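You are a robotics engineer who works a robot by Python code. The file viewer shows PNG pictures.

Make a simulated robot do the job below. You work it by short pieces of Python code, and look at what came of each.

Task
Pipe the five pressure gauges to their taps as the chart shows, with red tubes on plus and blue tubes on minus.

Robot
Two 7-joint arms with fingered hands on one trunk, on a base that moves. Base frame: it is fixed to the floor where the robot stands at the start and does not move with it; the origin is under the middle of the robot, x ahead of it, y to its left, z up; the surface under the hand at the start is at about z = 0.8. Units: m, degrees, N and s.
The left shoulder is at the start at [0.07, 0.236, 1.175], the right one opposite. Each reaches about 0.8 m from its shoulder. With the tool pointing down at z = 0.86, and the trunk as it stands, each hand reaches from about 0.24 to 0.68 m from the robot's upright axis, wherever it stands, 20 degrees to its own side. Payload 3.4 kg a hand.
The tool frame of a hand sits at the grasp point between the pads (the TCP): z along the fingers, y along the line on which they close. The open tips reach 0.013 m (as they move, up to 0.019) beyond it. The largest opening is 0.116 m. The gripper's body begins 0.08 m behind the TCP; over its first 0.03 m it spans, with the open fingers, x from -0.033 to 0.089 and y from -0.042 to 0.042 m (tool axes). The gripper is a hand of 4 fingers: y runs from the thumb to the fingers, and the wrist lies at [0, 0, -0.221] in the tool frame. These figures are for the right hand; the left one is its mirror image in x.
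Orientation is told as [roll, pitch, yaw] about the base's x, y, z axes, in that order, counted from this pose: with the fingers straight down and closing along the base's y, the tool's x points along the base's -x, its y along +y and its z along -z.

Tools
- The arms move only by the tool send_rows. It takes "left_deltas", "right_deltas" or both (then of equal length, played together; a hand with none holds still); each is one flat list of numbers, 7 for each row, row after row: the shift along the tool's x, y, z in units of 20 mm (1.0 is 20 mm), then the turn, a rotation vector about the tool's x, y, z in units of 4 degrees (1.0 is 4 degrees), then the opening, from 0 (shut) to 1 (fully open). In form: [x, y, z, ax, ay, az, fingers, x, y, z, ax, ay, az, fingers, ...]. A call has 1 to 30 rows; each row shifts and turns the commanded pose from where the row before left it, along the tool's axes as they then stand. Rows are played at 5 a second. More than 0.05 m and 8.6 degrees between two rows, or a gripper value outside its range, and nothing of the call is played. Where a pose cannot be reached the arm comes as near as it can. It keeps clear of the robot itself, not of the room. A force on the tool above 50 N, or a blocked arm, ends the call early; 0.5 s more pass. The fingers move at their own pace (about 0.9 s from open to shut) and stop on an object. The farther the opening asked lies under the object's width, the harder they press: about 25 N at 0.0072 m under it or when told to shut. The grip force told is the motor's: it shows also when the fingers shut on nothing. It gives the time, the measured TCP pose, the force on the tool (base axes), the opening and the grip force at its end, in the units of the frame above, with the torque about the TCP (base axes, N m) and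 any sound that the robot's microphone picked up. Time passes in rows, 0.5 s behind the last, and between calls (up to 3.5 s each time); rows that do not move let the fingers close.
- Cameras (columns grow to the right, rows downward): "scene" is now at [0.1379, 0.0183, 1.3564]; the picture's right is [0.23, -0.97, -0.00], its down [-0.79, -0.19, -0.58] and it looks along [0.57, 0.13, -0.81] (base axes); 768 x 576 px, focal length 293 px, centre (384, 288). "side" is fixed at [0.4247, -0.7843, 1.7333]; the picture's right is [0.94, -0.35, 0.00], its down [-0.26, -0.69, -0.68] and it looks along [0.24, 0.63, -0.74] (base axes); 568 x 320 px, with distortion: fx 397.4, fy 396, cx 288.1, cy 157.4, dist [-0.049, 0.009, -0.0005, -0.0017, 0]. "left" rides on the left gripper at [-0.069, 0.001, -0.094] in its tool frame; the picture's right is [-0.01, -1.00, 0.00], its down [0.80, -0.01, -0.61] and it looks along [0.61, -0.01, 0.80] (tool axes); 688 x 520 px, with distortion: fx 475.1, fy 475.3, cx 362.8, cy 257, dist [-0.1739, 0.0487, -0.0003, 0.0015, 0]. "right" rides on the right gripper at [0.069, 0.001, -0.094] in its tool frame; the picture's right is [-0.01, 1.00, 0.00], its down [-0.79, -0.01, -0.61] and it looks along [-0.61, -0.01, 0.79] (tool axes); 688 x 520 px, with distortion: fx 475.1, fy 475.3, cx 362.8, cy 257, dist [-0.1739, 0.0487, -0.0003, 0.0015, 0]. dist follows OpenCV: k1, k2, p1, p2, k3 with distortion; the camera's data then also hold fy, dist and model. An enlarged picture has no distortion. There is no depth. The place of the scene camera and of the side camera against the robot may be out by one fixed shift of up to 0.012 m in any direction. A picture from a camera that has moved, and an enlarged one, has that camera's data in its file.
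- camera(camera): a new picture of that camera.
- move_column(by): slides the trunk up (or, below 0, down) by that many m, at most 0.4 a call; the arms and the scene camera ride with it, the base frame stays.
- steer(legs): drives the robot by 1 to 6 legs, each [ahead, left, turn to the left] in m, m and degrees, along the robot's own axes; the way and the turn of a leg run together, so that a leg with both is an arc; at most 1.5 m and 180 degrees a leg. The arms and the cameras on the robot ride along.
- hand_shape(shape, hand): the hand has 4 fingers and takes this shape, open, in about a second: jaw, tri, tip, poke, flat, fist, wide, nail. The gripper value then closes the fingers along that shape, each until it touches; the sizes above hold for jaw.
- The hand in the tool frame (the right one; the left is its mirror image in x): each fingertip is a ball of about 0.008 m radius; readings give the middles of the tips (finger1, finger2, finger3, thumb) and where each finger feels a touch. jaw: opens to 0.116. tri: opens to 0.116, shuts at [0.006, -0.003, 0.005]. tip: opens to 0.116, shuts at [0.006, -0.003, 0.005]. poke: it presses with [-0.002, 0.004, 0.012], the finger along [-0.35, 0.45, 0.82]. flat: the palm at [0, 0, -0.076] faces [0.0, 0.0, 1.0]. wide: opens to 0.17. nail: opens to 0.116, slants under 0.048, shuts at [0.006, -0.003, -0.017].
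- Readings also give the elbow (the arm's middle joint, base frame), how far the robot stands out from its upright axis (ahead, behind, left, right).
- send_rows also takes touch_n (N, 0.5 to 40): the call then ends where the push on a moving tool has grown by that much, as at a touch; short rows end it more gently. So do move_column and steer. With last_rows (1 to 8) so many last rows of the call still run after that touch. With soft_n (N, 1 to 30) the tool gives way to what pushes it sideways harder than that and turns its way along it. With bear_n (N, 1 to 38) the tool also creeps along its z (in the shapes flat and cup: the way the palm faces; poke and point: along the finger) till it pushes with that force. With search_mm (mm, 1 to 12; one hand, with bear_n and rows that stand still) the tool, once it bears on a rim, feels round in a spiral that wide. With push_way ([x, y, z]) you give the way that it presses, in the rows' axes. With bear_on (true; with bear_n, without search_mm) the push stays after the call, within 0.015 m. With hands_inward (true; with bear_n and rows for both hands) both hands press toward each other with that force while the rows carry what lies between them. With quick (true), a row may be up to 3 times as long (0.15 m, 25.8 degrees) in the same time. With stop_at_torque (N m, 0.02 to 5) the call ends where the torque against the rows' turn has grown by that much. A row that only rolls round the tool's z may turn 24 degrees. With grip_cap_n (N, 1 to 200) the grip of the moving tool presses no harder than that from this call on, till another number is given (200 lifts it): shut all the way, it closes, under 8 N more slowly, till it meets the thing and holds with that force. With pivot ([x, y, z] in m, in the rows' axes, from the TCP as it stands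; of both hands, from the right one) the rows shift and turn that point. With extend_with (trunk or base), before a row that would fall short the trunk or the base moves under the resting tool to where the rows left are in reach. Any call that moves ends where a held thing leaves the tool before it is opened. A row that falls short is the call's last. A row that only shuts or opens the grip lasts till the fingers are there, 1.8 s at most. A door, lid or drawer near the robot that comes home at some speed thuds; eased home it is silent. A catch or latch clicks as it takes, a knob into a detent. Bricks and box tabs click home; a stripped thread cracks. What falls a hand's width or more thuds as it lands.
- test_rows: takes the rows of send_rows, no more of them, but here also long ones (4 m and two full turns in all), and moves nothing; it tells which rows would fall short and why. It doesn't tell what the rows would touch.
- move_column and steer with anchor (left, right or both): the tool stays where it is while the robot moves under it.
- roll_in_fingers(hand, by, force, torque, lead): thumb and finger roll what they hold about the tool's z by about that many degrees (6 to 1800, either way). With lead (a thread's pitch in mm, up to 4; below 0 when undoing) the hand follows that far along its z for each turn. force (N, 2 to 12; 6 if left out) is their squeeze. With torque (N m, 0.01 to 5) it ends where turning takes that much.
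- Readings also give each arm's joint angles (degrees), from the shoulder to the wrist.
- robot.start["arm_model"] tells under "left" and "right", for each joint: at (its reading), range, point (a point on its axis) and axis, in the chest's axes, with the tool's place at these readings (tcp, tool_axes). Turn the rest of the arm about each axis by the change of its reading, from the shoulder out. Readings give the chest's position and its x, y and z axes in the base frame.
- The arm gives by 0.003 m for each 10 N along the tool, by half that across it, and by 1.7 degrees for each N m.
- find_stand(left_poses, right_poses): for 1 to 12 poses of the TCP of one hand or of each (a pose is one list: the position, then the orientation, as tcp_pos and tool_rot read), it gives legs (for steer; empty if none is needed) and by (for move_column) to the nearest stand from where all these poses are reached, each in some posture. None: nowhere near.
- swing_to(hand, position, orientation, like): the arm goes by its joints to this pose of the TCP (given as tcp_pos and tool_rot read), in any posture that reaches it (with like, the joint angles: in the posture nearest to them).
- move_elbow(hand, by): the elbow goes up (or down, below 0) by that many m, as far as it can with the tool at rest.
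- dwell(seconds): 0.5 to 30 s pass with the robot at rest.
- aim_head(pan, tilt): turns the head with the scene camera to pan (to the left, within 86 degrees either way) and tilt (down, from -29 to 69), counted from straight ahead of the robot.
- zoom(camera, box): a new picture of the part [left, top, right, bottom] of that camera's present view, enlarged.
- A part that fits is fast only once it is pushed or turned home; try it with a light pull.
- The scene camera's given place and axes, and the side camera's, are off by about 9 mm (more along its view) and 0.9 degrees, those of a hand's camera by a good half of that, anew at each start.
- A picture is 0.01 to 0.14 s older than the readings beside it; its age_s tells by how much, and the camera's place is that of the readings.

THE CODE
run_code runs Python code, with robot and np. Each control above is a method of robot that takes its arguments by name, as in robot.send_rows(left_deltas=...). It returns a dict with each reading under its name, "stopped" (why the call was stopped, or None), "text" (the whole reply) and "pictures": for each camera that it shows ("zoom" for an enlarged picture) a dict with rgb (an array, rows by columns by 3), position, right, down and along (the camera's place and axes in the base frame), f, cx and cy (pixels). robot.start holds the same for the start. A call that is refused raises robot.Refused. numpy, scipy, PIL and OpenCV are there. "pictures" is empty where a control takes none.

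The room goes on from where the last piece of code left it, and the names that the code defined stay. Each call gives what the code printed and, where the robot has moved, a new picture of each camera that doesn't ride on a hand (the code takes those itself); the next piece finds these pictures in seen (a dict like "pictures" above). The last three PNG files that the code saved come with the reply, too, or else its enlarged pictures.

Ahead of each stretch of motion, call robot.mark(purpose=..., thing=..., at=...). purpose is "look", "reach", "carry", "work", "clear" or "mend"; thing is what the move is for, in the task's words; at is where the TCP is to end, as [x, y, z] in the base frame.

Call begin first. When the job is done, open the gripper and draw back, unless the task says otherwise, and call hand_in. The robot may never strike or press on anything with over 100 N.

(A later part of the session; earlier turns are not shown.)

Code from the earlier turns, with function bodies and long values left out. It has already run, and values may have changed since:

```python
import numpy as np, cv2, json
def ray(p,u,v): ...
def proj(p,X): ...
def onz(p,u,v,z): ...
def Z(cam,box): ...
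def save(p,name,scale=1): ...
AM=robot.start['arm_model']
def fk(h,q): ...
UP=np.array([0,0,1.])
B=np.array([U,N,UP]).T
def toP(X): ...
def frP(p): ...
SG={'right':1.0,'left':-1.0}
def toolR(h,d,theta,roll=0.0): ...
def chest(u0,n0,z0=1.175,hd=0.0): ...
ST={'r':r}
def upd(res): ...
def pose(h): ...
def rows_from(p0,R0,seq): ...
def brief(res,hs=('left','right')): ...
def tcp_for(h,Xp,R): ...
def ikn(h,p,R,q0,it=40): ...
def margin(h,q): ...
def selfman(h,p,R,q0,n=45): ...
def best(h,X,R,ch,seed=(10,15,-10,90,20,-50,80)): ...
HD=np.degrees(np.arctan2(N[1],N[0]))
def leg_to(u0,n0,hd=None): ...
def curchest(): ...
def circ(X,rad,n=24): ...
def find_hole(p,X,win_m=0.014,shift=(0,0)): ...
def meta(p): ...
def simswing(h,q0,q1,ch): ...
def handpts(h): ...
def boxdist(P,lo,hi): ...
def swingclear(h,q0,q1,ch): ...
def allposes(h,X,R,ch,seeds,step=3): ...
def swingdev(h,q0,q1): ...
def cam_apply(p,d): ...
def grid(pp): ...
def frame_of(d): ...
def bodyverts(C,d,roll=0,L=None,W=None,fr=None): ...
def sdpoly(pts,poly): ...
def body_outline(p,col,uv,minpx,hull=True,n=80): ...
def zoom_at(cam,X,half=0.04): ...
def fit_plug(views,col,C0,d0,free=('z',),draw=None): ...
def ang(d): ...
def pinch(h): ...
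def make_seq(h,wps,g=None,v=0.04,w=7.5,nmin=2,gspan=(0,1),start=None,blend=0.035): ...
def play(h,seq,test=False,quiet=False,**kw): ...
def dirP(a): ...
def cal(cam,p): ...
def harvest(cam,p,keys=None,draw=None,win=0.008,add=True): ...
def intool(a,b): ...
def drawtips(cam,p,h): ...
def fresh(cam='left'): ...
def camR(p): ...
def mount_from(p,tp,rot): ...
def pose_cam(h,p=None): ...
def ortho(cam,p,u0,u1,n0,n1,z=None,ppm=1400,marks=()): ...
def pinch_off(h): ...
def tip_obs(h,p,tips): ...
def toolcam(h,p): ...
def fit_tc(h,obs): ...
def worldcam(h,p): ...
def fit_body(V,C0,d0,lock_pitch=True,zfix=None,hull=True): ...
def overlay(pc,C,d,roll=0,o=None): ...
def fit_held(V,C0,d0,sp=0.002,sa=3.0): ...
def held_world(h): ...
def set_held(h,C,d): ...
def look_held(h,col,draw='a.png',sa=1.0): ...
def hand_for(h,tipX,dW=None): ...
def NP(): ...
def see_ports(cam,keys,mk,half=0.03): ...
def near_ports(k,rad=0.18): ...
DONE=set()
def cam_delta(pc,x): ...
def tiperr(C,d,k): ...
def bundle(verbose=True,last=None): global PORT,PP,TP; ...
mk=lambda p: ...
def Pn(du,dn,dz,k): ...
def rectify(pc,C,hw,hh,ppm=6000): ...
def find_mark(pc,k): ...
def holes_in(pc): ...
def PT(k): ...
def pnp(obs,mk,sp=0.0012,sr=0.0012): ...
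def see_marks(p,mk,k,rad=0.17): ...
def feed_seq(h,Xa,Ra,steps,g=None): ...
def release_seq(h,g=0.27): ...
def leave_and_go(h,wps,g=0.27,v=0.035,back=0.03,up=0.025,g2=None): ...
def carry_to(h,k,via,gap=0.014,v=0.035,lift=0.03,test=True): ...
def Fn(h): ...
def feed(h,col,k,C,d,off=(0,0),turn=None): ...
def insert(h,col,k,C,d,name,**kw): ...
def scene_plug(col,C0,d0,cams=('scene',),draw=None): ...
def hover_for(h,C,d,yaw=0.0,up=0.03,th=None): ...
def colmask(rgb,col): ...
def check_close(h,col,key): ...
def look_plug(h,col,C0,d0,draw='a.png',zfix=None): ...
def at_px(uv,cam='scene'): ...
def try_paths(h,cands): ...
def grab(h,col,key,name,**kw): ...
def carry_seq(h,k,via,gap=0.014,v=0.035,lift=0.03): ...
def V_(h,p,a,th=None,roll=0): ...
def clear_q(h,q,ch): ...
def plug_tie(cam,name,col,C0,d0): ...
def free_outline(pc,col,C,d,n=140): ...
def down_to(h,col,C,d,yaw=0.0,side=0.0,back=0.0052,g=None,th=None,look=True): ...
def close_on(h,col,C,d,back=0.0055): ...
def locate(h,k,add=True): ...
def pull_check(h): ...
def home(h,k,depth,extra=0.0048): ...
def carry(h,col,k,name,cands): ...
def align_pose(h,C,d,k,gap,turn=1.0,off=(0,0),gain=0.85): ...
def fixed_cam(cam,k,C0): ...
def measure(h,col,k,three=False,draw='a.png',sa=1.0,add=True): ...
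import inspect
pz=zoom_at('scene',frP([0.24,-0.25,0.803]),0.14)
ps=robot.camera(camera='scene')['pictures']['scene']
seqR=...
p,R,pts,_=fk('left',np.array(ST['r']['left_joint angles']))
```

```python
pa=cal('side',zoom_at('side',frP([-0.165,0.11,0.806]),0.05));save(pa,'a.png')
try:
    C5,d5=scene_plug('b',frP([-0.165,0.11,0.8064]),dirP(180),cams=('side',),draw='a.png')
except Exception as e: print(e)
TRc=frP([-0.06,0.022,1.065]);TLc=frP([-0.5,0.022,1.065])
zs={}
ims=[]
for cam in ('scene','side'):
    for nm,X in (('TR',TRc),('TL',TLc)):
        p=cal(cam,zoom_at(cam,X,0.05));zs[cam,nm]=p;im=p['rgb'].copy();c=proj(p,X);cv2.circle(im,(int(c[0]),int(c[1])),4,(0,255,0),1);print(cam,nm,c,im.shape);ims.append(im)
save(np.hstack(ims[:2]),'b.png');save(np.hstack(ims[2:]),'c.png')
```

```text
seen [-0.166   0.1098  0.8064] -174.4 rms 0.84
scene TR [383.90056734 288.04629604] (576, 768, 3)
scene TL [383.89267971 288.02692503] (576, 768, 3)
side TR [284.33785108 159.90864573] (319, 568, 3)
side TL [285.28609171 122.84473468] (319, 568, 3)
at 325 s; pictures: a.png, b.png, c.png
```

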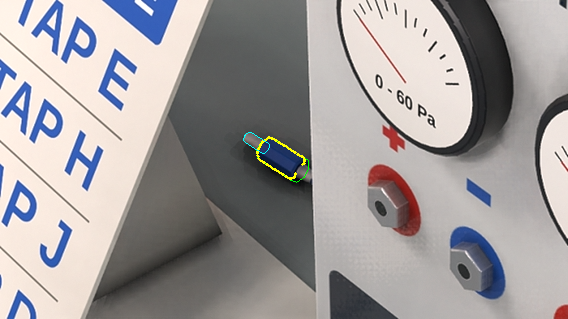

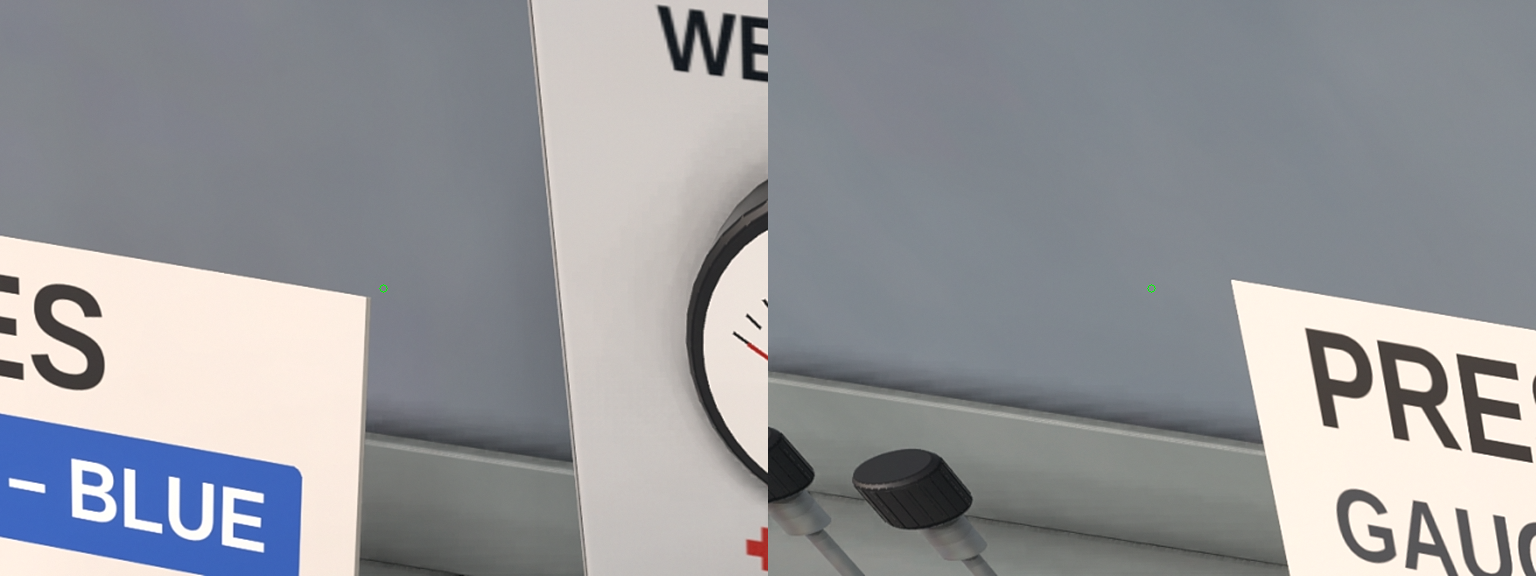

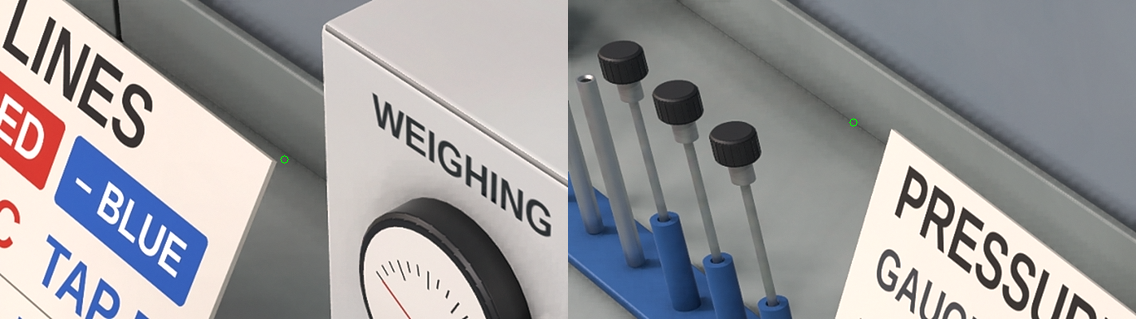

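```python
def tri2(obs):
    A=np.zeros((3,3));b=np.zeros(3)
    for p,uv in obs:
        r=ray(p,*uv);r=r[1] if isinstance(r,tuple) else r;r=r/np.linalg.norm(r);M=np.eye(3)-np.outer(r,r);A+=M;b+=M@p['position']
    X=np.linalg.solve(A,b);return X,[np.round(proj(p,X)-uv,1) for p,uv in obs]
X,e=tri2([(zs['scene','TR'],(367,297)),(zs['side','TR'],(273,159))]);print(toP(X),e);CH_TR=X
X,e=tri2([(zs['scene','TL'],(1231-768,280)),(zs['side','TL'],(891-568,129))]);print(toP(X),e);CH_TL=X
```

```text
[-0.06435175  0.01957666  1.06369309] [array([-1. , -1.7]), array([0.3, 1.1])]
[-0.48447596  0.03409414  1.06380488] [array([0.4, 0.2]), array([-0.1, -0.1])]
at 325 s; pictures: none, as the robot has not moved
```

```python
c,Rc=curchest();u0,n0,_=toP(c);print(u0,n0)
def probe(h,wps):
    p,R=pose(h);seq=[(tcp_for(h,X,Rr),Rr,0.0) for X,Rr in wps]
    return robot.test_rows(**{h+'_deltas':rows_from(p,R,seq)})['text']
w=[V_('right',[0.53,-0.14,1.01],105),V_('right',[0.42,-0.27,0.95],150),V_('right',[u0+0.10,n0+0.28,0.82],180,30)]
w+=[V_('right',[u0+0.0,n0+x,0.78],190,40) for x in (0.24,0.2,0.16,0.12,0.08,0.04,0.0,-0.04,-0.08,-0.12)]
print(probe('right',w))
Rv=toolR('left',dirP(180),80);pv=tcp_for('left',frP([-0.166,0.11,0.807]),Rv)
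```

```text
0.20460323386195947 -0.6113912958925963
right hand would fall short: row 11, 12, 13 (row 11: the arm would meet the robot's body; short by 0.035 m and 0.0 degrees; no clear posture reaches the last pose from here; it does with the base 0.2 m ahead and 0.0 to the left; with extend_with the robot looks for a place from which the rows are in reach)
right fingertips at the last pose, as now bent (base frame): [[0.066, -0.378, 0.813], [0.084, -0.392, 0.782], [0.064, -0.404, 0.782], [0.057, -0.382, 0.812]]
at 327 s; pictures: scene, side
```

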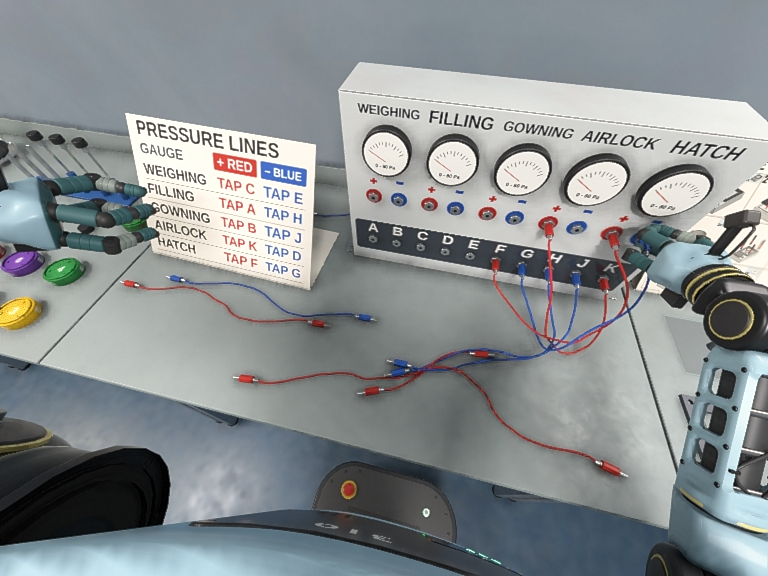

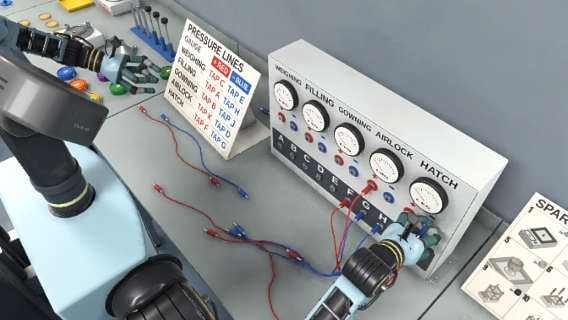

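```python
def segdist(a,b,c,d,n=40):
    P=np.linspace(a,b,n);v=d-c;t=np.clip((P-c)@v/(v@v),0,1);return np.linalg.norm(P-c-np.outer(t,v),axis=1).min()
def allpost(h,X,R,ch,ntry=14,seed=0):
    c,Rc=ch;rng=np.random.default_rng(seed);lo,hi=np.array(AM[h]['range']).T;out=[]
    for i in range(ntry):
        q0=lo+(hi-lo)*rng.uniform(0.1,0.9,7)
        q,ok=ikn(h,Rc.T@(X-c),Rc.T@R,q0)
        if not ok: continue
        q=(q+180)%360-180
        if q[3]<0 or any(np.abs(((q-o)+180)%360-180).max()<14 for o in out): continue
        out+=[(x+180)%360-180 for x in selfman(h,Rc.T@(X-c),Rc.T@R,q,45)]
    return out
def fore_clear(h,q,ch):
    p,R,pts,_=fk(h,q);W=lambda x:ch[0]+ch[1]@x
    return min(segdist(W(pts[3]),W(pts[5]),CH_TR,CH_TL),segdist(W(pts[5]),W(p),CH_TR,CH_TL))
C5=frP([-0.166,0.11,0.8075])
import time;t0=time.time()
for hd,n0_ in ((0,-0.43),(-25,-0.45),(-45,-0.48),(-45,-0.52),(-70,-0.52)):
  for z0 in (1.25,1.35):
    ch0=chest(0,n0_,z0,hd);sh=toP(ch0[0]+ch0[1]@np.array([0.067,0.238,0]));u0_=-0.166-sh[0]+0.03;ch=chest(u0_,n0_,z0,hd)
    Rv=toolR('left',dirP(185),78);qs=[q for q in allpost('left',tcp_for('left',C5,Rv),Rv,ch,8) if margin('left',q)>5]
    for sg in (1,-1):
        qq=[q for q in qs if q[5]*sg>0]
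        if qq:
            q=max(qq,key=lambda q:fore_clear('left',q,ch));print(hd,n0_,z0,'u0 %.2f'%u0_,'clear %.3f'%fore_clear('left',q,ch),q.round(0),'m',round(margin('left',q)))
print(time.time()-t0)
```

```text
0 -0.43 1.25 u0 0.10 clear 0.037 [  90.   23. -140.   63.  -74.   55.   41.] m 7
0 -0.43 1.25 u0 0.10 clear 0.036 [  89.   24. -138.   63.  104.  -56. -138.] m 9
0 -0.43 1.35 u0 0.10 clear 0.036 [ 69. -10. 141.  31.  32.  45.   3.] m 6
0 -0.43 1.35 u0 0.10 clear 0.036 [  69.   11. -140.   31.  116.  -51. -152.] m 7
-25 -0.45 1.25 u0 0.05 clear 0.057 [ 96.  -7. 140.  88.  63.  34. -30.] m 7
-25 -0.45 1.25 u0 0.05 clear 0.056 [  95.   -8.  139.   88. -116.  -35.  149.] m 8
-25 -0.45 1.35 u0 0.05 clear 0.059 [ 78.  -2. 142.  68.  62.  32. -22.] m 5
-25 -0.45 1.35 u0 0.05 clear 0.061 [  77.   47. -140.   68.   96.  -42. -125.] m 7
-45 -0.48 1.25 u0 -0.02 clear 0.065 [101.  14. 142.  94.  61.  28. -32.] m 5
-45 -0.48 1.25 u0 -0.02 clear 0.065 [ 100.   14.  142.   94. -119.  -28.  147.] m 5
-45 -0.48 1.35 u0 -0.02 clear 0.059 [ 75.  10. 139.  75.  81.  35. -32.] m 8
-45 -0.48 1.35 u0 -0.02 clear 0.068 [  74.   68. -137.   75.   93.  -39. -118.] m 10
-45 -0.52 1.25 u0 -0.02 clear 0.056 [ 98.  17. 141.  83.  52.  33. -23.] m 6
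-45 -0.52 1.25 u0 -0.02 clear 0.055 [  97.   16.  140.   83. -126.  -34.  156.] m 7
-45 -0.52 1.35 u0 -0.02 clear 0.051 [ 73.  16. 139.  62.  68.  38. -21.] m 8
-45 -0.52 1.35 u0 -0.02 clear 0.060 [  72.   61. -139.   62.  108.  -39. -132.] m 8
-70 -0.52 1.25 u0 -0.12 clear 0.071 [-47. 119. -42.  92. -27.  21.  32.] m 19
-70 -0.52 1.25 u0 -0.12 clear 0.071 [ -46.  119.  -42.   92.  151.  -21. -147.] m 13
-70 -0.52 1.35 u0 -0.12 clear 0.070 [  68.   83. -142.   72.  -68.   30.   55.] m 5
-70 -0.52 1.35 u0 -0.12 clear 0.066 [ 164.   97.  133.   72.   97.  -39. -121.] m 6
5.512414455413818
at 327 s; pictures: none, as the robot has not moved
```

```python
ps=cal('scene',robot.camera(camera='scene')['pictures']['scene'])
za=cal('scene',Z('scene',[130,340,330,490]));save(za,'a.png')
zb=cal('side',Z('side',[0,100,330,320]));save(zb,'b.png')
zc=cal('scene',Z('scene',[560,200,768,500]));save(zc,'c.png')
print('side cam at',toP(cal('side',meta(seen['side']))['position']))
Rv=toolR('left',dirP(185),78);pv=tcp_for('left',C5,Rv)
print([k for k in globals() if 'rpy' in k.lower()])
```

```text
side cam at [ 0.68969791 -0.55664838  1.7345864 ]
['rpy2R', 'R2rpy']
at 330 s; pictures: a.png, b.png, c.png
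```

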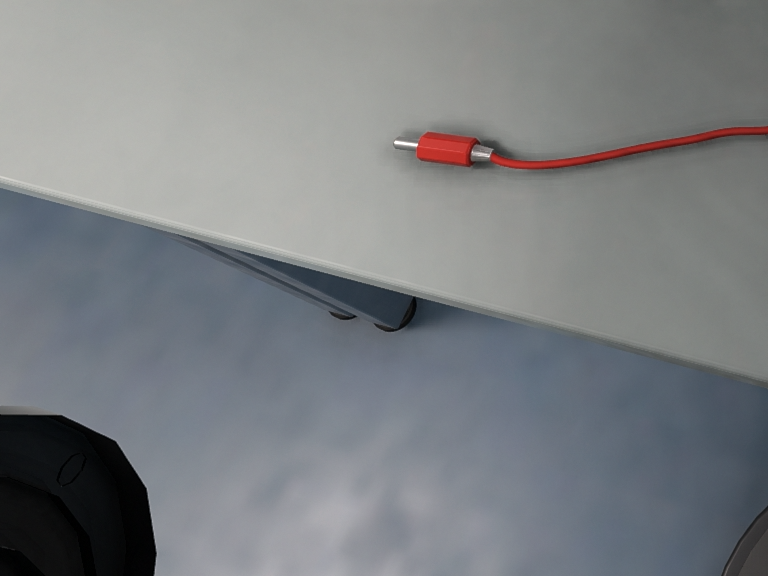

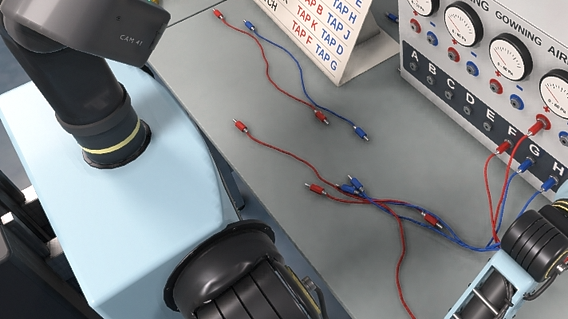

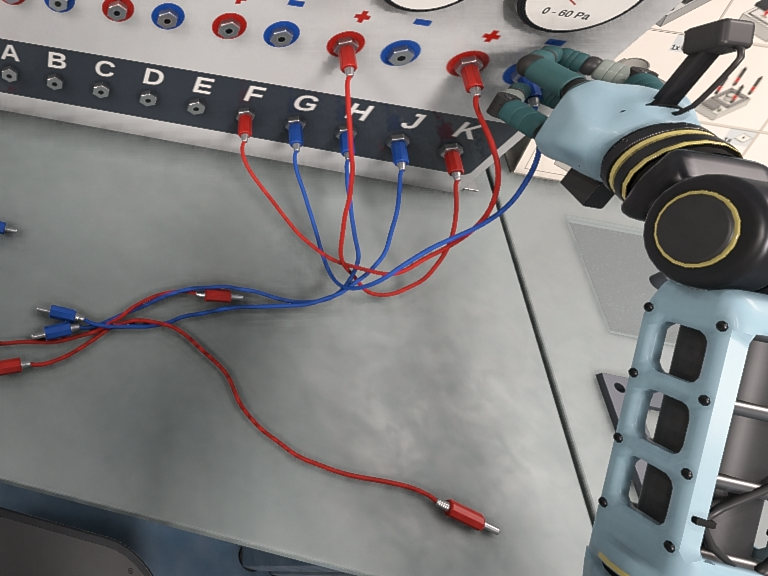

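```python
print('leg feet',toP(onz(za,395,312,0.0)).round(3),toP(onz(za,343,305,0.0)).round(3),toP(onz(za,415,310,0.0)).round(3))
c,Rc=curchest();u0,n0,_=toP(c)
w=[V_('right',[0.53,-0.14,1.01],105),V_('right',[0.55,-0.3,0.9],100,40),V_('right',[u0+0.35,n0+0.1,0.72],100,80),V_('right',[u0+0.33,n0-0.13,0.68],110,95)]
w+=[V_('right',[u0+y,n0-0.14,0.66],130,90) for y in (0.28,0.24,0.2,0.18,0.16,0.14,0.12,0.10,0.08,0.06)]
print(probe('right',w))
pan=[frP([0,0,1.166]),frP([0,0.116,1.166])];pan2=[frP([0,0,0.8]),frP([0,0,1.166])];pan3=[frP([0,0.116,0.8]),frP([0,0.116,1.166])]
def pan_clear(h,q,ch):
    p,R,pts,_=fk(h,q);W=lambda x:ch[0]+ch[1]@x
    P=toP(np.vstack([np.linspace(W(pts[1]),W(pts[3]),10),np.linspace(W(pts[3]),W(pts[5]),15),np.linspace(W(pts[5]),W(p),10)]))
    return boxdist(P,[0,-0.02,0.8],[0.6,0.116,1.166]).min()
qseed=np.array([-47,119,-42,92,-27,21,32.])
def fetch_post(u0_,n0_,z0,hd,a=185,th=78,mm=15,X=None):
    ch=chest(u0_,n0_,z0,hd);Rv=toolR('left',dirP(a),th);X=tcp_for('left',C5 if X is None else X,Rv)
    qs=[q for q in selfman('left',ch[1].T@(X-ch[0]),ch[1].T@Rv,qseed,30) if margin('left',q)>mm]
    if not qs: return None
    q=max(qs,key=lambda q:fore_clear('left',q,ch));return round(fore_clear('left',q,ch),3),round(pan_clear('left',q,ch),3),q.round(0)
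for hd,n0_ in ((-50,-0.48),(-60,-0.50),(-70,-0.52),(-80,-0.53),(-90,-0.545)):
  for u0_ in (-0.17,-0.08,0.0):
    for z0 in (1.2,1.27):
      print(hd,n0_,u0_,z0,fetch_post(u0_,n0_,z0,hd))
```

```text
leg feet [-0.488 -0.359  0.   ] [-0.548 -0.366  0.   ] [-0.468 -0.352  0.   ]
right hand would fall short: row 2, 3, 4, 5, 6, 7, 8, 9, 10, 11, 12, 13, 14 (row 2: joint 4 at its end (1 is at the shoulder); short by 0.132 m and 14.0 degrees; no clear posture reaches the last pose from here; it does with the base 0.2 m ahead and 0.0 to the left; with extend_with the robot looks for a place from which the rows are in reach)
right fingertips at the last pose, as now bent (base frame): [[0.098, -0.428, 0.666], [0.086, -0.465, 0.662], [0.066, -0.454, 0.663], [0.089, -0.423, 0.665]]
-50 -0.48 -0.17 1.2 None
-50 -0.48 -0.17 1.27 None
-50 -0.48 -0.08 1.2 (np.float64(0.071), np.float64(0.138), array([-43., 129., -20., 103., -62.,  34.,  62.]))
-50 -0.48 -0.08 1.27 None
-50 -0.48 0.0 1.2 (np.float64(0.071), np.float64(0.138), array([-40., 131., -36., 103., -48.,  24.,  42.]))
-50 -0.48 0.0 1.27 (np.float64(0.071), np.float64(0.138), array([-49., 111., -19.,  93., -78.,  32.,  60.]))
-60 -0.5 -0.17 1.2 (np.float64(0.07), np.float64(0.138), array([-45., 132., -23.,  99., -48.,  32.,  58.]))
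-60 -0.5 -0.17 1.27 None
-60 -0.5 -0.08 1.2 (np.float64(0.07), np.float64(0.138), array([-41., 132., -41., 102., -33.,  23.,  37.]))
-60 -0.5 -0.08 1.27 (np.float64(0.073), np.float64(0.138), array([-50., 114., -25.,  92., -64.,  27.,  59.]))
-60 -0.5 0.0 1.2 (np.float64(0.071), np.float64(0.094), array([-46., 132., -52., 100.,   8.,  19.,  -8.]))
-60 -0.5 0.0 1.27 (np.float64(0.074), np.float64(0.125), array([-49., 115., -39.,  90., -38.,  18.,  30.]))
-70 -0.52 -0.17 1.2 (np.float64(0.068), np.float64(0.138), array([-34., 125., -43.,  98., -39.,  29.,  46.]))
-70 -0.52 -0.17 1.27 (np.float64(0.071), np.float64(0.138), array([-49., 112., -26.,  88., -55.,  29.,  57.]))
-70 -0.52 -0.08 1.2 (np.float64(0.068), np.float64(0.113), array([-36., 126., -58.,  98.,  -9.,  21.,  11.]))
-70 -0.52 -0.08 1.27 (np.float64(0.072), np.float64(0.123), array([-49., 114., -43.,  88., -23.,  19.,  24.]))
-70 -0.52 0.0 1.2 (np.float64(0.068), np.float64(0.069), array([-40., 122., -68.,  94.,  24.,  23., -25.]))
-70 -0.52 0.0 1.27 (np.float64(0.072), np.float64(0.088), array([-51., 110., -53.,  84.,  11.,  19., -13.]))
-80 -0.53 -0.17 1.2 (np.float64(0.066), np.float64(0.136), array([-22., 120., -66.,  96., -25.,  26.,  29.]))
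-80 -0.53 -0.17 1.27 (np.float64(0.07), np.float64(0.136), array([-39., 109., -51.,  86., -28.,  23.,  33.]))
-80 -0.53 -0.08 1.2 (np.float64(0.066), np.float64(0.093), array([-22., 118., -81.,  93.,   5.,  23.,  -5.]))
-80 -0.53 -0.08 1.27 (np.float64(0.07), np.float64(0.102), array([-31., 105., -70.,  83.,  -1.,  20.,   1.]))
-80 -0.53 0.0 1.2 (np.float64(0.065), np.float64(0.05), array([-21., 111., -94.,  86.,  30.,  27., -33.]))
-80 -0.53 0.0 1.27 (np.float64(0.068), np.float64(0.063), array([-29.,  99., -84.,  76.,  27.,  24., -29.]))
-90 -0.545 -0.17 1.2 (np.float64(0.061), np.float64(0.118), array([ -2., 115., -95.,  89., -12.,  28.,  13.]))
-90 -0.545 -0.17 1.27 (np.float64(0.064), np.float64(0.122), array([  2., 102., -98.,  79., -15.,  25.,  17.]))
-90 -0.545 -0.08 1.2 (np.float64(0.06), np.float64(0.074), array([   7.,  111., -116.,   84.,   12.,   28.,  -15.]))
-90 -0.545 -0.08 1.27 (np.float64(0.063), np.float64(0.077), array([  21.,   99., -131.,   73.,   16.,   26.,  -15.]))
-90 -0.545 0.0 1.2 (np.float64(0.055), np.float64(0.007), array([   1.,  100., -132.,   74.,   48.,   39.,  -44.]))
-90 -0.545 0.0 1.27 (np.float64(0.056), np.float64(0.018), array([-48.,  86., -82.,  62.,  52.,  37., -41.]))
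at 332 s; pictures: scene, side
```

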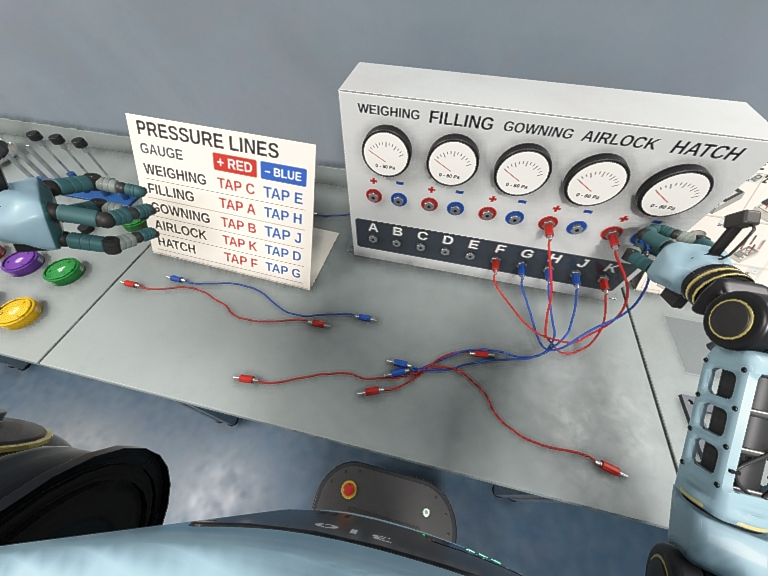

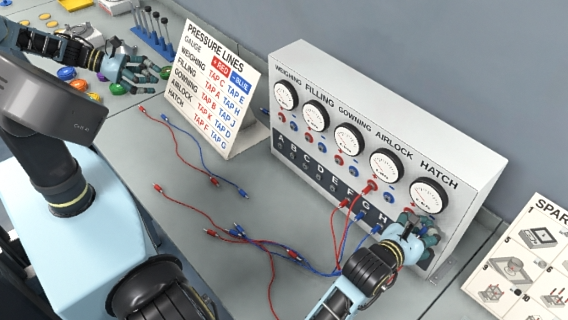

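```python
def probe2(h,wps):
    p,R=pose(h);seq=[(tcp_for(h,X,Rr),Rr,0.0) for X,Rr in wps]
    return robot.test_rows(**{h+'_deltas':rows_from(p,R,seq)})['text'].split('\n')[0][:260]
pre=[V_('right',[0.53,-0.14,1.01],105),V_('right',[0.52,-0.16,0.85],100,40),V_('right',[u0+0.35,n0+0.25,0.62],100,70)]
for a,th,z in ((180,60,0.6),(180,40,0.66),(200,50,0.62)):
    w=pre+[V_('right',[u0+0.3,n0-0.0,z],140,th),V_('right',[u0+0.24,n0-0.15,z],a,th)]+[V_('right',[u0+y,n0-0.15,z],a,th) for y in (0.2,0.18,0.16,0.14,0.12,0.10,0.08,0.06,0.04)]
    print(a,th,probe2('right',w))
```

```text
180 60 right hand would fall short: row 5, 6, 7, 8, 9, 10, 11, 12, 13, 14 (row 5: the arm would meet the robot's body; short by 0.076 m and 18.0 degrees; no clear posture reaches the last pose from here; it does with the base 0.1 m ahead and 0.0 to the left; with ext
180 40 right hand would fall short: row 6, 7, 8, 9, 10, 11, 12, 13, 14 (row 6: the arm would meet the robot's body; short by 0.021 m and 0.0 degrees; no clear posture reaches the last pose from here; it does with the base 0.1 m ahead and 0.0 to the left; with extend_
200 50 right hand would fall short: row 6, 7, 8, 9, 10, 11, 12, 13, 14 (row 6: the arm would meet the robot's body; short by 0.034 m and 0.0 degrees; no clear posture reaches the last pose from here; it does with the base 0.1 m ahead and 0.0 to the left; with extend_
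at 334 s; pictures: scene, side
```

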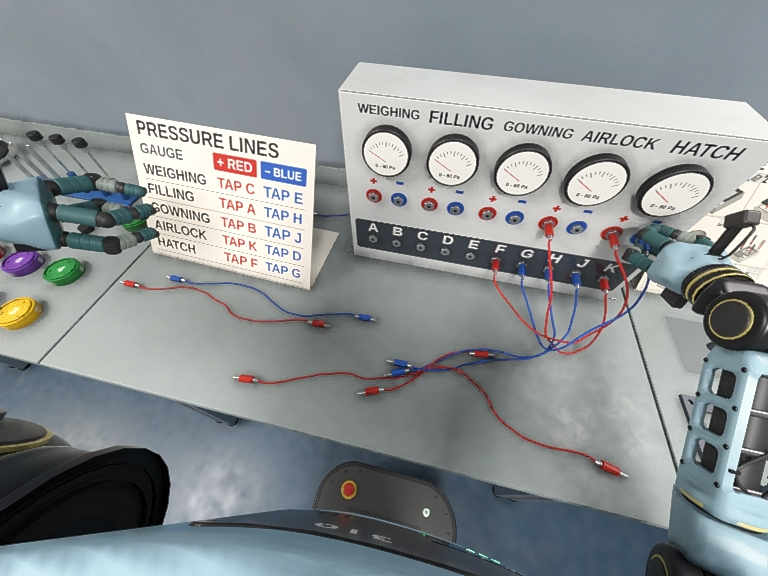

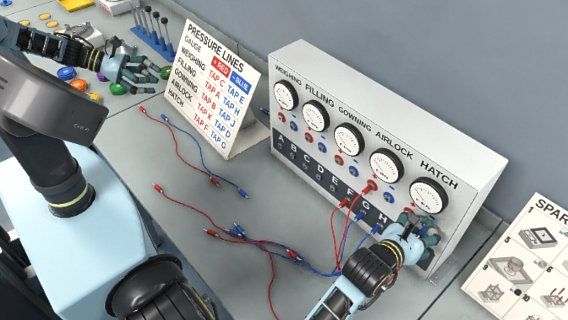

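```python
zb=cal('side',Z('side',[0,180,160,320]));im=zb['rgb'].copy()
im=np.clip(255*(im/255.)**0.55,0,255).astype(np.uint8)
c,Rc=curchest()
for x,col in ((-0.08,(0,255,0)),(-0.15,(255,255,0))):
  for y in (-0.16,-0.08,0.08,0.16):
    P=np.array([c+Rc@np.array([x,y,z-c[2]]) for z in np.linspace(0.4,1.3,10)]);uv=proj(zb,P)
    for a in uv: cv2.circle(im,(int(a[0]),int(a[1])),2,col,-1)
    cv2.putText(im,'%.2f'%y,(int(uv[5,0]),int(uv[5,1])),0,0.4,col,1)
save(cv2.resize(im,None,fx=2,fy=2),'a.png')
for z in (0.7,0.78):
  for y in (0.0,0.08,0.16):
    w=[V_('right',[0.53,-0.14,1.01],105),V_('right',[0.42,-0.27,0.95],150),V_('right',[u0+y,n0+0.24,z],190,40)]+[V_('right',[u0+y,n0+x,z],190,40) for x in (0.08,0.04,0.02,0.0,-0.02,-0.04,-0.06,-0.08,-0.1,-0.12)]
    print(z,y,probe2('right',w)[:170])
```

```text
0.7 0.0 right hand would fall short: row 8, 9, 10, 11, 12, 13 (row 8: the arm would meet the robot's body; short by 0.013 m and 0.0 degrees; no clear posture reaches the last pos
0.7 0.08 right hand would fall short: row 8, 9, 10, 11, 12, 13 (row 8: the arm would meet the robot's body; short by 0.014 m and 0.0 degrees; no clear posture reaches the last pos
0.7 0.16 every row is in reach
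0.78 0.0 right hand would fall short: row 8, 9, 10, 11, 12, 13 (row 8: the arm would meet the robot's body; short by 0.014 m and 0.0 degrees; no clear posture reaches the last pos
0.78 0.08 right hand would fall short: row 8, 9, 10, 11, 12, 13 (row 8: the arm would meet the robot's body; short by 0.014 m and 0.0 degrees; no clear posture reaches the last pos
0.78 0.16 right hand would fall short: row 5, 6, 7, 8, 9, 10, 11, 12, 13 (row 5: the arm would meet the robot's body; short by 0.017 m and 0.0 degrees; another posture of the arm r
at 337 s; pictures: scene, side, a.png
```

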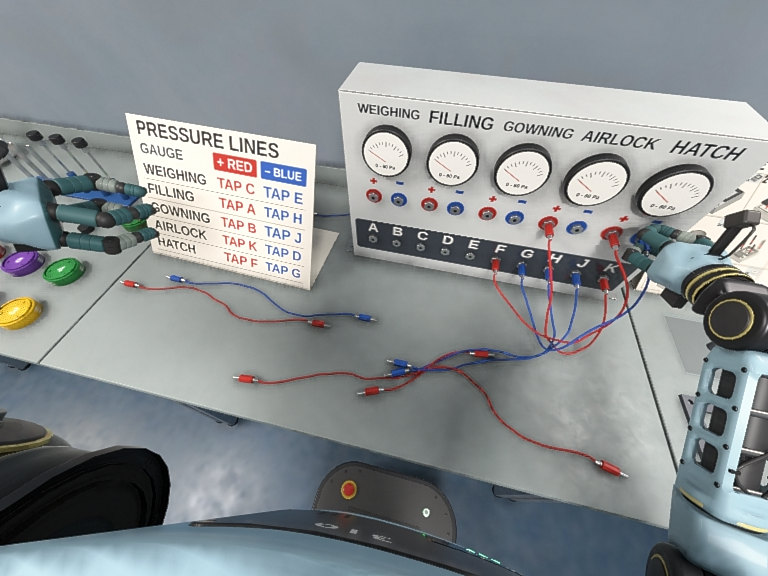

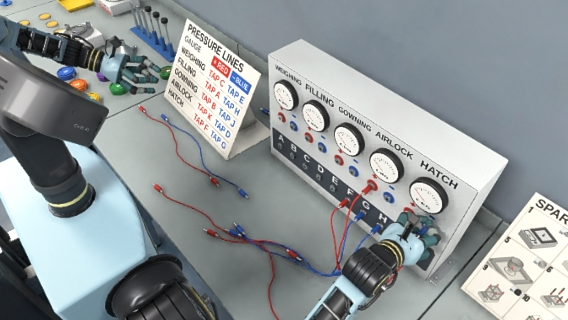

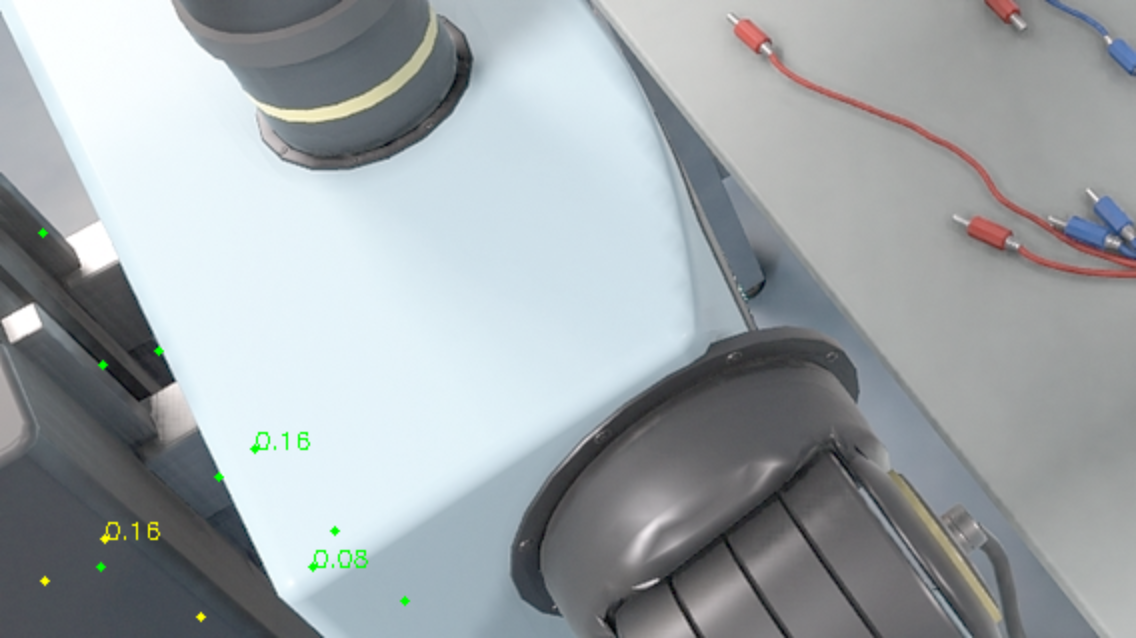

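```python
for y in (0.10,0.115,0.13,0.145):
    z=0.7
    w=[V_('right',[0.53,-0.14,1.01],105),V_('right',[0.42,-0.27,0.95],150),V_('right',[u0+y,n0+0.24,z],190,40)]+[V_('right',[u0+y,n0+x,z],180,40) for x in (0.08,0.04,0.02,0.0,-0.02,-0.04,-0.06,-0.08,-0.1,-0.12,-0.15,-0.18)]
    print(z,y,probe2('right',w)[:170])
qc=np.array(ST['r']['left_joint angles'])
for hd,n0_,u0_ in ((-70,-0.525,-0.08),(-65,-0.515,-0.08)):
    print(fetch_post(u0_,n0_,1.22,hd))
    ch=chest(u0_,n0_,1.42,hd);p,R,pts,_=fk('left',qc);print('left hand if it rides along',toP(ch[0]+ch[1]@p).round(3),'z axis',((ch[1]@R[:,2])@B).round(2),'cam side',((ch[1]@R[:,0]*SG['left'])@B).round(2))
```

```text
0.7 0.1 right hand would fall short: row 8, 9, 10, 11, 12, 13, 14, 15 (row 8: the arm would meet the robot's body; short by 0.016 m and 0.0 degrees; no clear posture reaches the 
0.7 0.115 right hand would fall short: row 9, 10, 11, 12, 13, 14, 15 (row 9: the arm would meet the robot's body; short by 0.022 m and 0.0 degrees; no clear posture reaches the las
0.7 0.13 right hand would fall short: row 10, 11, 12, 13, 14, 15 (row 10: the arm would meet the robot's body; short by 0.022 m and 0.0 degrees; no clear posture reaches the last 
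0.7 0.145 right hand would fall short: row 10, 11, 12, 13, 14, 15 (row 10: joint 1, 5 at its end (1 is at the shoulder); short by 0.007 m and 0.0 degrees; another posture of the ar
(np.float64(0.069), np.float64(0.114), array([-40., 122., -54.,  94., -10.,  21.,  12.]))
left hand if it rides along [0.125 0.009 1.323] z axis [ 0.85 -0.3  -0.42] cam side [ 0.4  -0.14  0.91]
(np.float64(0.07), np.float64(0.123), array([-45., 127., -45.,  97., -17.,  20.,  21.]))
left hand if it rides along [0.077 0.035 1.323] z axis [ 0.88 -0.23 -0.42] cam side [ 0.41 -0.1   0.91]
at 339 s; pictures: scene, side
```

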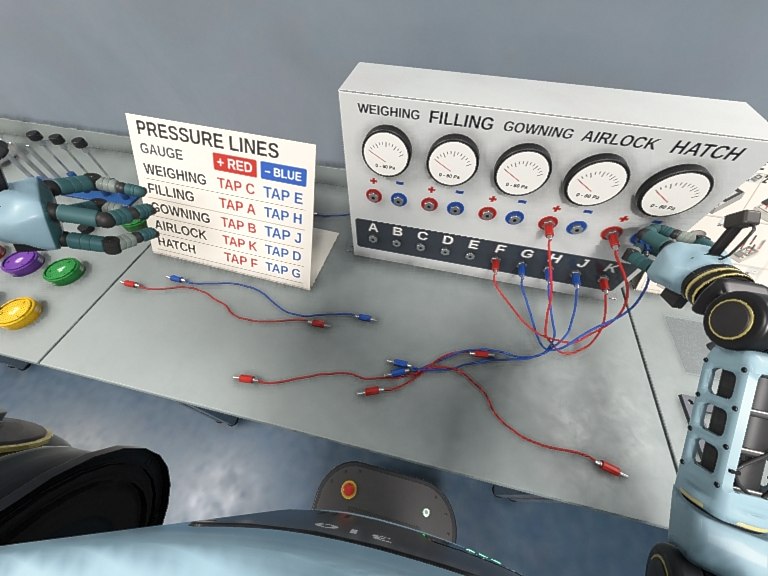

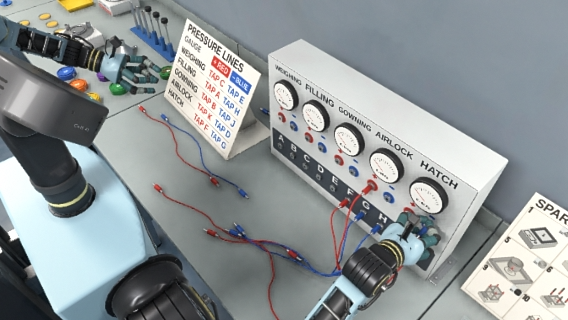

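```python
robot.mark(purpose='clear',thing='blue tube in HATCH minus port',at=seqR[-1][0].tolist())
res=play('right',seqR)
save(zoom_at('scene',frP([0.48,-0.03,0.94]),0.11),'a.png')
```

```text
t 343.6 stopped: None
right P [ 0.488  -0.2504  1.0078] rot [-0.6, 70.0, -99.4] F [ 0.4  0.2 -1.2] w 0.0303 gf 0.1 q [-25.1, 28.8, 43.3, 127.3, 107.6, -84.6, 32.9] elb [ 0.59 -0.62  0.96]
  > right joints allow a turn about the tool's z of: [160.0, -200.0]
   err mm [-0.5 -1.3 -1.8] deg [-0.18  0.1  -0.26] pinch [ 0.4895 -0.2513  0.9882] rows 14
at 344 s; pictures: scene, side, a.png
```

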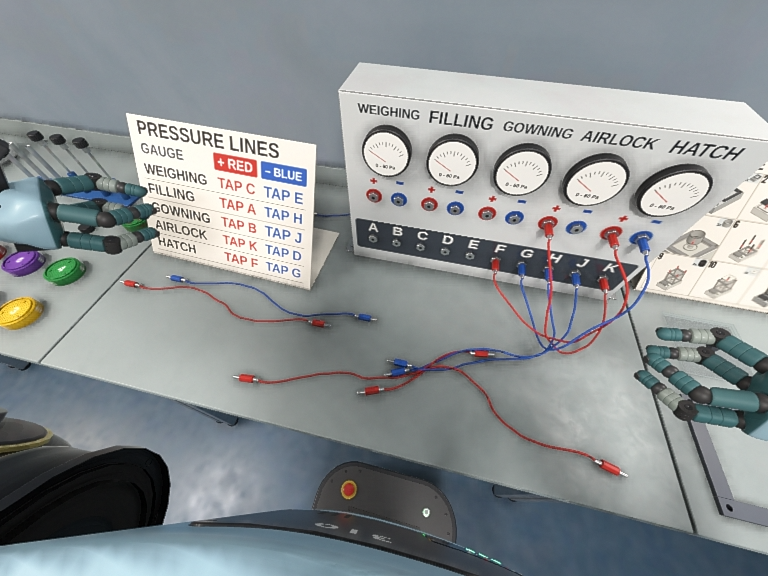

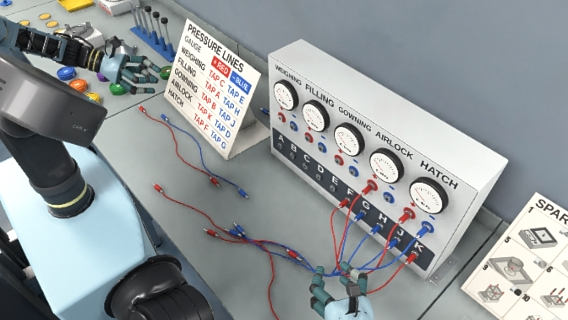

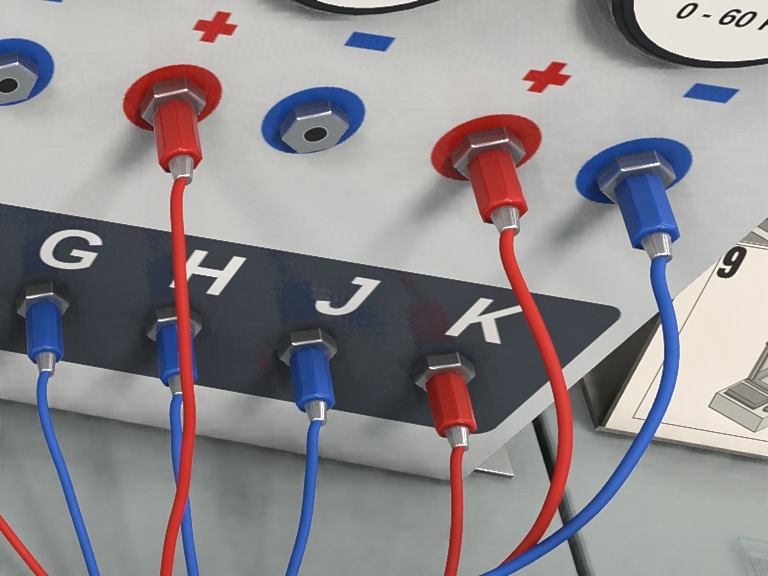

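```python
pc=cal('scene',meta(seen['scene']));print([proj(pc,frP([0.69,-0.556,z])).round(0) for z in (0,0.4,0.8)])
robot.mark(purpose='reach',thing='fifth blue tube behind the chart',at=(pose('left')[0]+UP*0.24).tolist())
res=upd(robot.move_column(by=0.24));brief(res);print(res['chest position'],res['trunk travel left (down, up)'])
```

```text
[array([519., 568.]), array([588., 603.]), array([787., 704.])]
t 346.9 stopped: None
left P [-0.2259 -0.2352  1.3175] rot [-0.8, -64.9, -17.3] F [-0.3 -0.3 -0.3] w 0.0325 gf 0.1 q [16.0, 141.0, -62.4, 115.8, 38.4, 57.5, 142.8] elb [-0.22 -0.58  1.61]
right P [ 0.4879 -0.2511  1.2459] rot [-0.7, 70.0, -99.4] F [ 0.4  0.3 -0.5] w 0.0303 gf 0.1 q [-25.4, 29.0, 43.1, 127.3, 107.7, -84.2, 32.6] elb [ 0.59 -0.63  1.2 ]
[0.1843, -0.353, 1.416] [-0.922, 0.018]
at 347 s; pictures: scene, side
```

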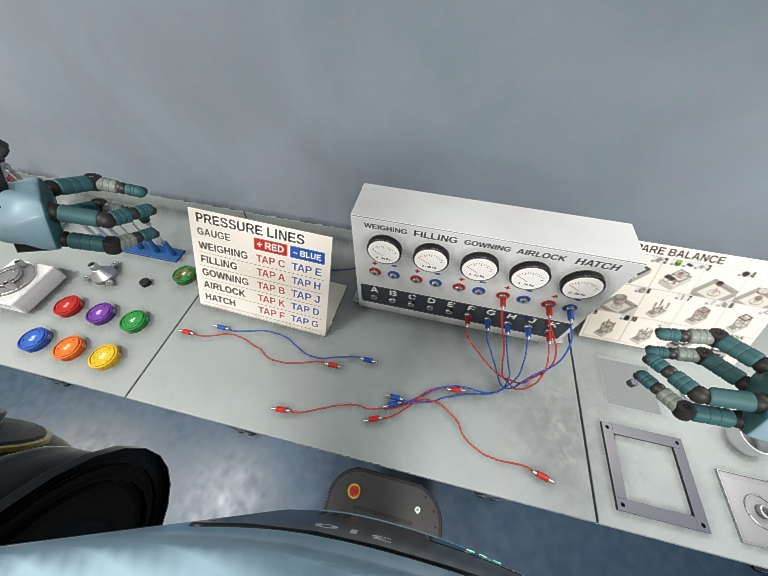

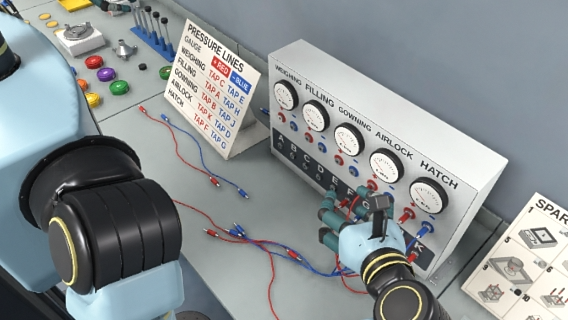

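```python
leg=leg_to(-0.08,-0.53,HD-70);print(leg,HD)
robot.mark(purpose='reach',thing='fifth blue tube behind the chart',at=frP([0.125,0.005,1.32]).tolist())
res=upd(robot.steer(legs=[leg]));brief(res);print(res['robot x, y, heading'],toP(res['chest position']),res['stands out'])
```

```text
[-0.10179939961150417, 0.29791150516108095, -69.97445354251056] 21.425546457489443
t 350.5 stopped: None
left P [0.1255 0.0028 1.3184] rot [-0.7, -64.8, -86.7] F [-0.5  0.3  0.5] w 0.0325 gf 0.1 q [16.0, 141.2, -62.3, 115.8, 38.5, 57.6, 143.0] elb [-0.2  -0.12  1.61]
right P [ 0.3621 -0.6692  1.2473] rot [-0.6, 70.2, -168.9] F [-1.2  0.8  0.2] w 0.0303 gf 0.1 q [-25.3, 29.1, 43.3, 127.3, 107.9, -84.3, 32.9] elb [ 0.05 -0.9   1.2 ]
[0.1573, -0.0601, -47.8] [-0.07581606 -0.53293449  1.4141    ] [0.415, 0.263, 0.614, 0.52]
at 351 s; pictures: scene, side
```

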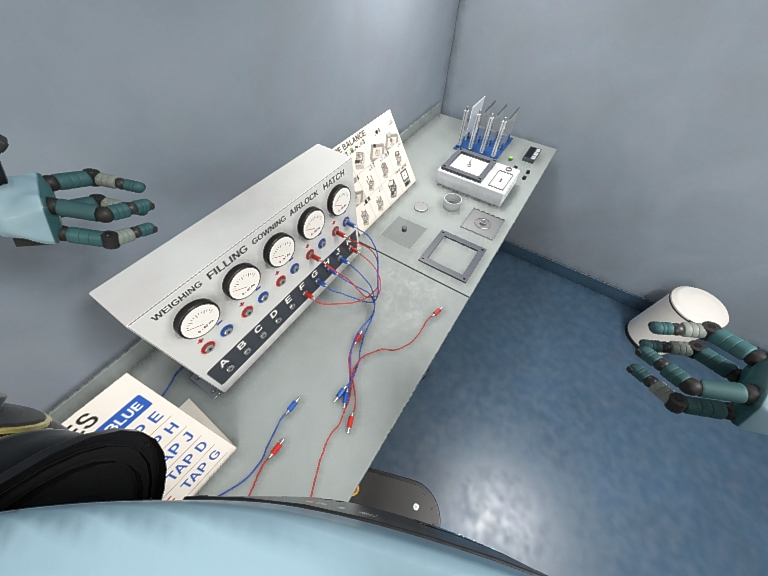

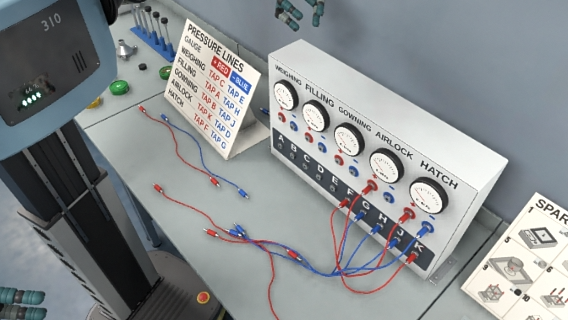

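```python
ch=curchest();cu=toP(ch[0]);hdn=res['robot x, y, heading'][2]-HD;qc=np.array(ST['r']['left_joint angles'])
for z0 in (1.2,1.23,1.26):
  for th in (72,78,84):
    print(z0,th,fetch_post(cu[0],cu[1],z0,hdn,th=th))
qf=fetch_post(cu[0],cu[1],1.23,hdn,th=78)[2]
simswing('left',qc,qf,ch);print(swingdev('left',qc,qf),swingclear('left',qc,qf,ch))
save(robot.camera(camera='left')['pictures']['left'],'a.png')
```

```text
1.2 72 (np.float64(0.066), np.float64(0.103), array([-37., 124., -52.,  94., -31.,  28.,  32.]))
1.2 78 (np.float64(0.065), np.float64(0.114), array([-37., 125., -57.,  94.,  -9.,  24.,  11.]))
1.2 84 (np.float64(0.064), np.float64(0.126), array([-37., 124., -61.,  94.,  13.,  24., -12.]))
1.23 72 (np.float64(0.068), np.float64(0.104), array([-45., 120., -46.,  90., -33.,  26.,  35.]))
1.23 78 (np.float64(0.068), np.float64(0.115), array([-44., 120., -51.,  91., -11.,  22.,  13.]))
1.23 84 (np.float64(0.066), np.float64(0.125), array([-45., 120., -54.,  91.,  17.,  22., -14.]))
1.26 72 (np.float64(0.069), np.float64(0.109), array([-51., 115., -38.,  85., -40.,  27.,  40.]))
1.26 78 (np.float64(0.069), np.float64(0.121), array([-50., 115., -43.,  86., -18.,  21.,  19.]))
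1.26 84 (np.float64(0.067), np.float64(0.132), array([-50., 115., -47.,  86.,  11.,  20.,  -9.]))
0.0 tcp [0.12 0.   1.32] wr [-0.07  0.07  1.41] el [-0.2  -0.12  1.61]
0.1 tcp [0.11 0.01 1.27] wr [-0.06  0.08  1.39] el [-0.18 -0.11  1.6 ]
0.2 tcp [0.09 0.02 1.23] wr [-0.06  0.08  1.38] el [-0.17 -0.09  1.6 ]
0.3 tcp [0.07 0.03 1.18] wr [-0.06  0.09  1.35] el [-0.15 -0.08  1.59]
0.4 tcp [0.04 0.04 1.14] wr [-0.06  0.1   1.33] el [-0.14 -0.07  1.58]
0.5 tcp [0.01 0.06 1.11] wr [-0.07  0.1   1.31] el [-0.12 -0.06  1.57]
0.6 tcp [-0.03  0.07  1.08] wr [-0.08  0.11  1.29] el [-0.11 -0.05  1.55]
0.7 tcp [-0.07  0.07  1.05] wr [-0.09  0.11  1.27] el [-0.11 -0.04  1.54]
0.8 tcp [-0.11  0.08  1.03] wr [-0.1   0.11  1.25] el [-0.1  -0.03  1.52]
0.9 tcp [-0.15  0.09  1.01] wr [-0.12  0.11  1.23] el [-0.1  -0.03  1.5 ]
1.0 tcp [-0.19  0.1   1.  ] wr [-0.14  0.11  1.21] el [-0.1  -0.02  1.49]
(0.061, 0.0) [0.         0.18150683]
at 351 s; pictures: a.png
```

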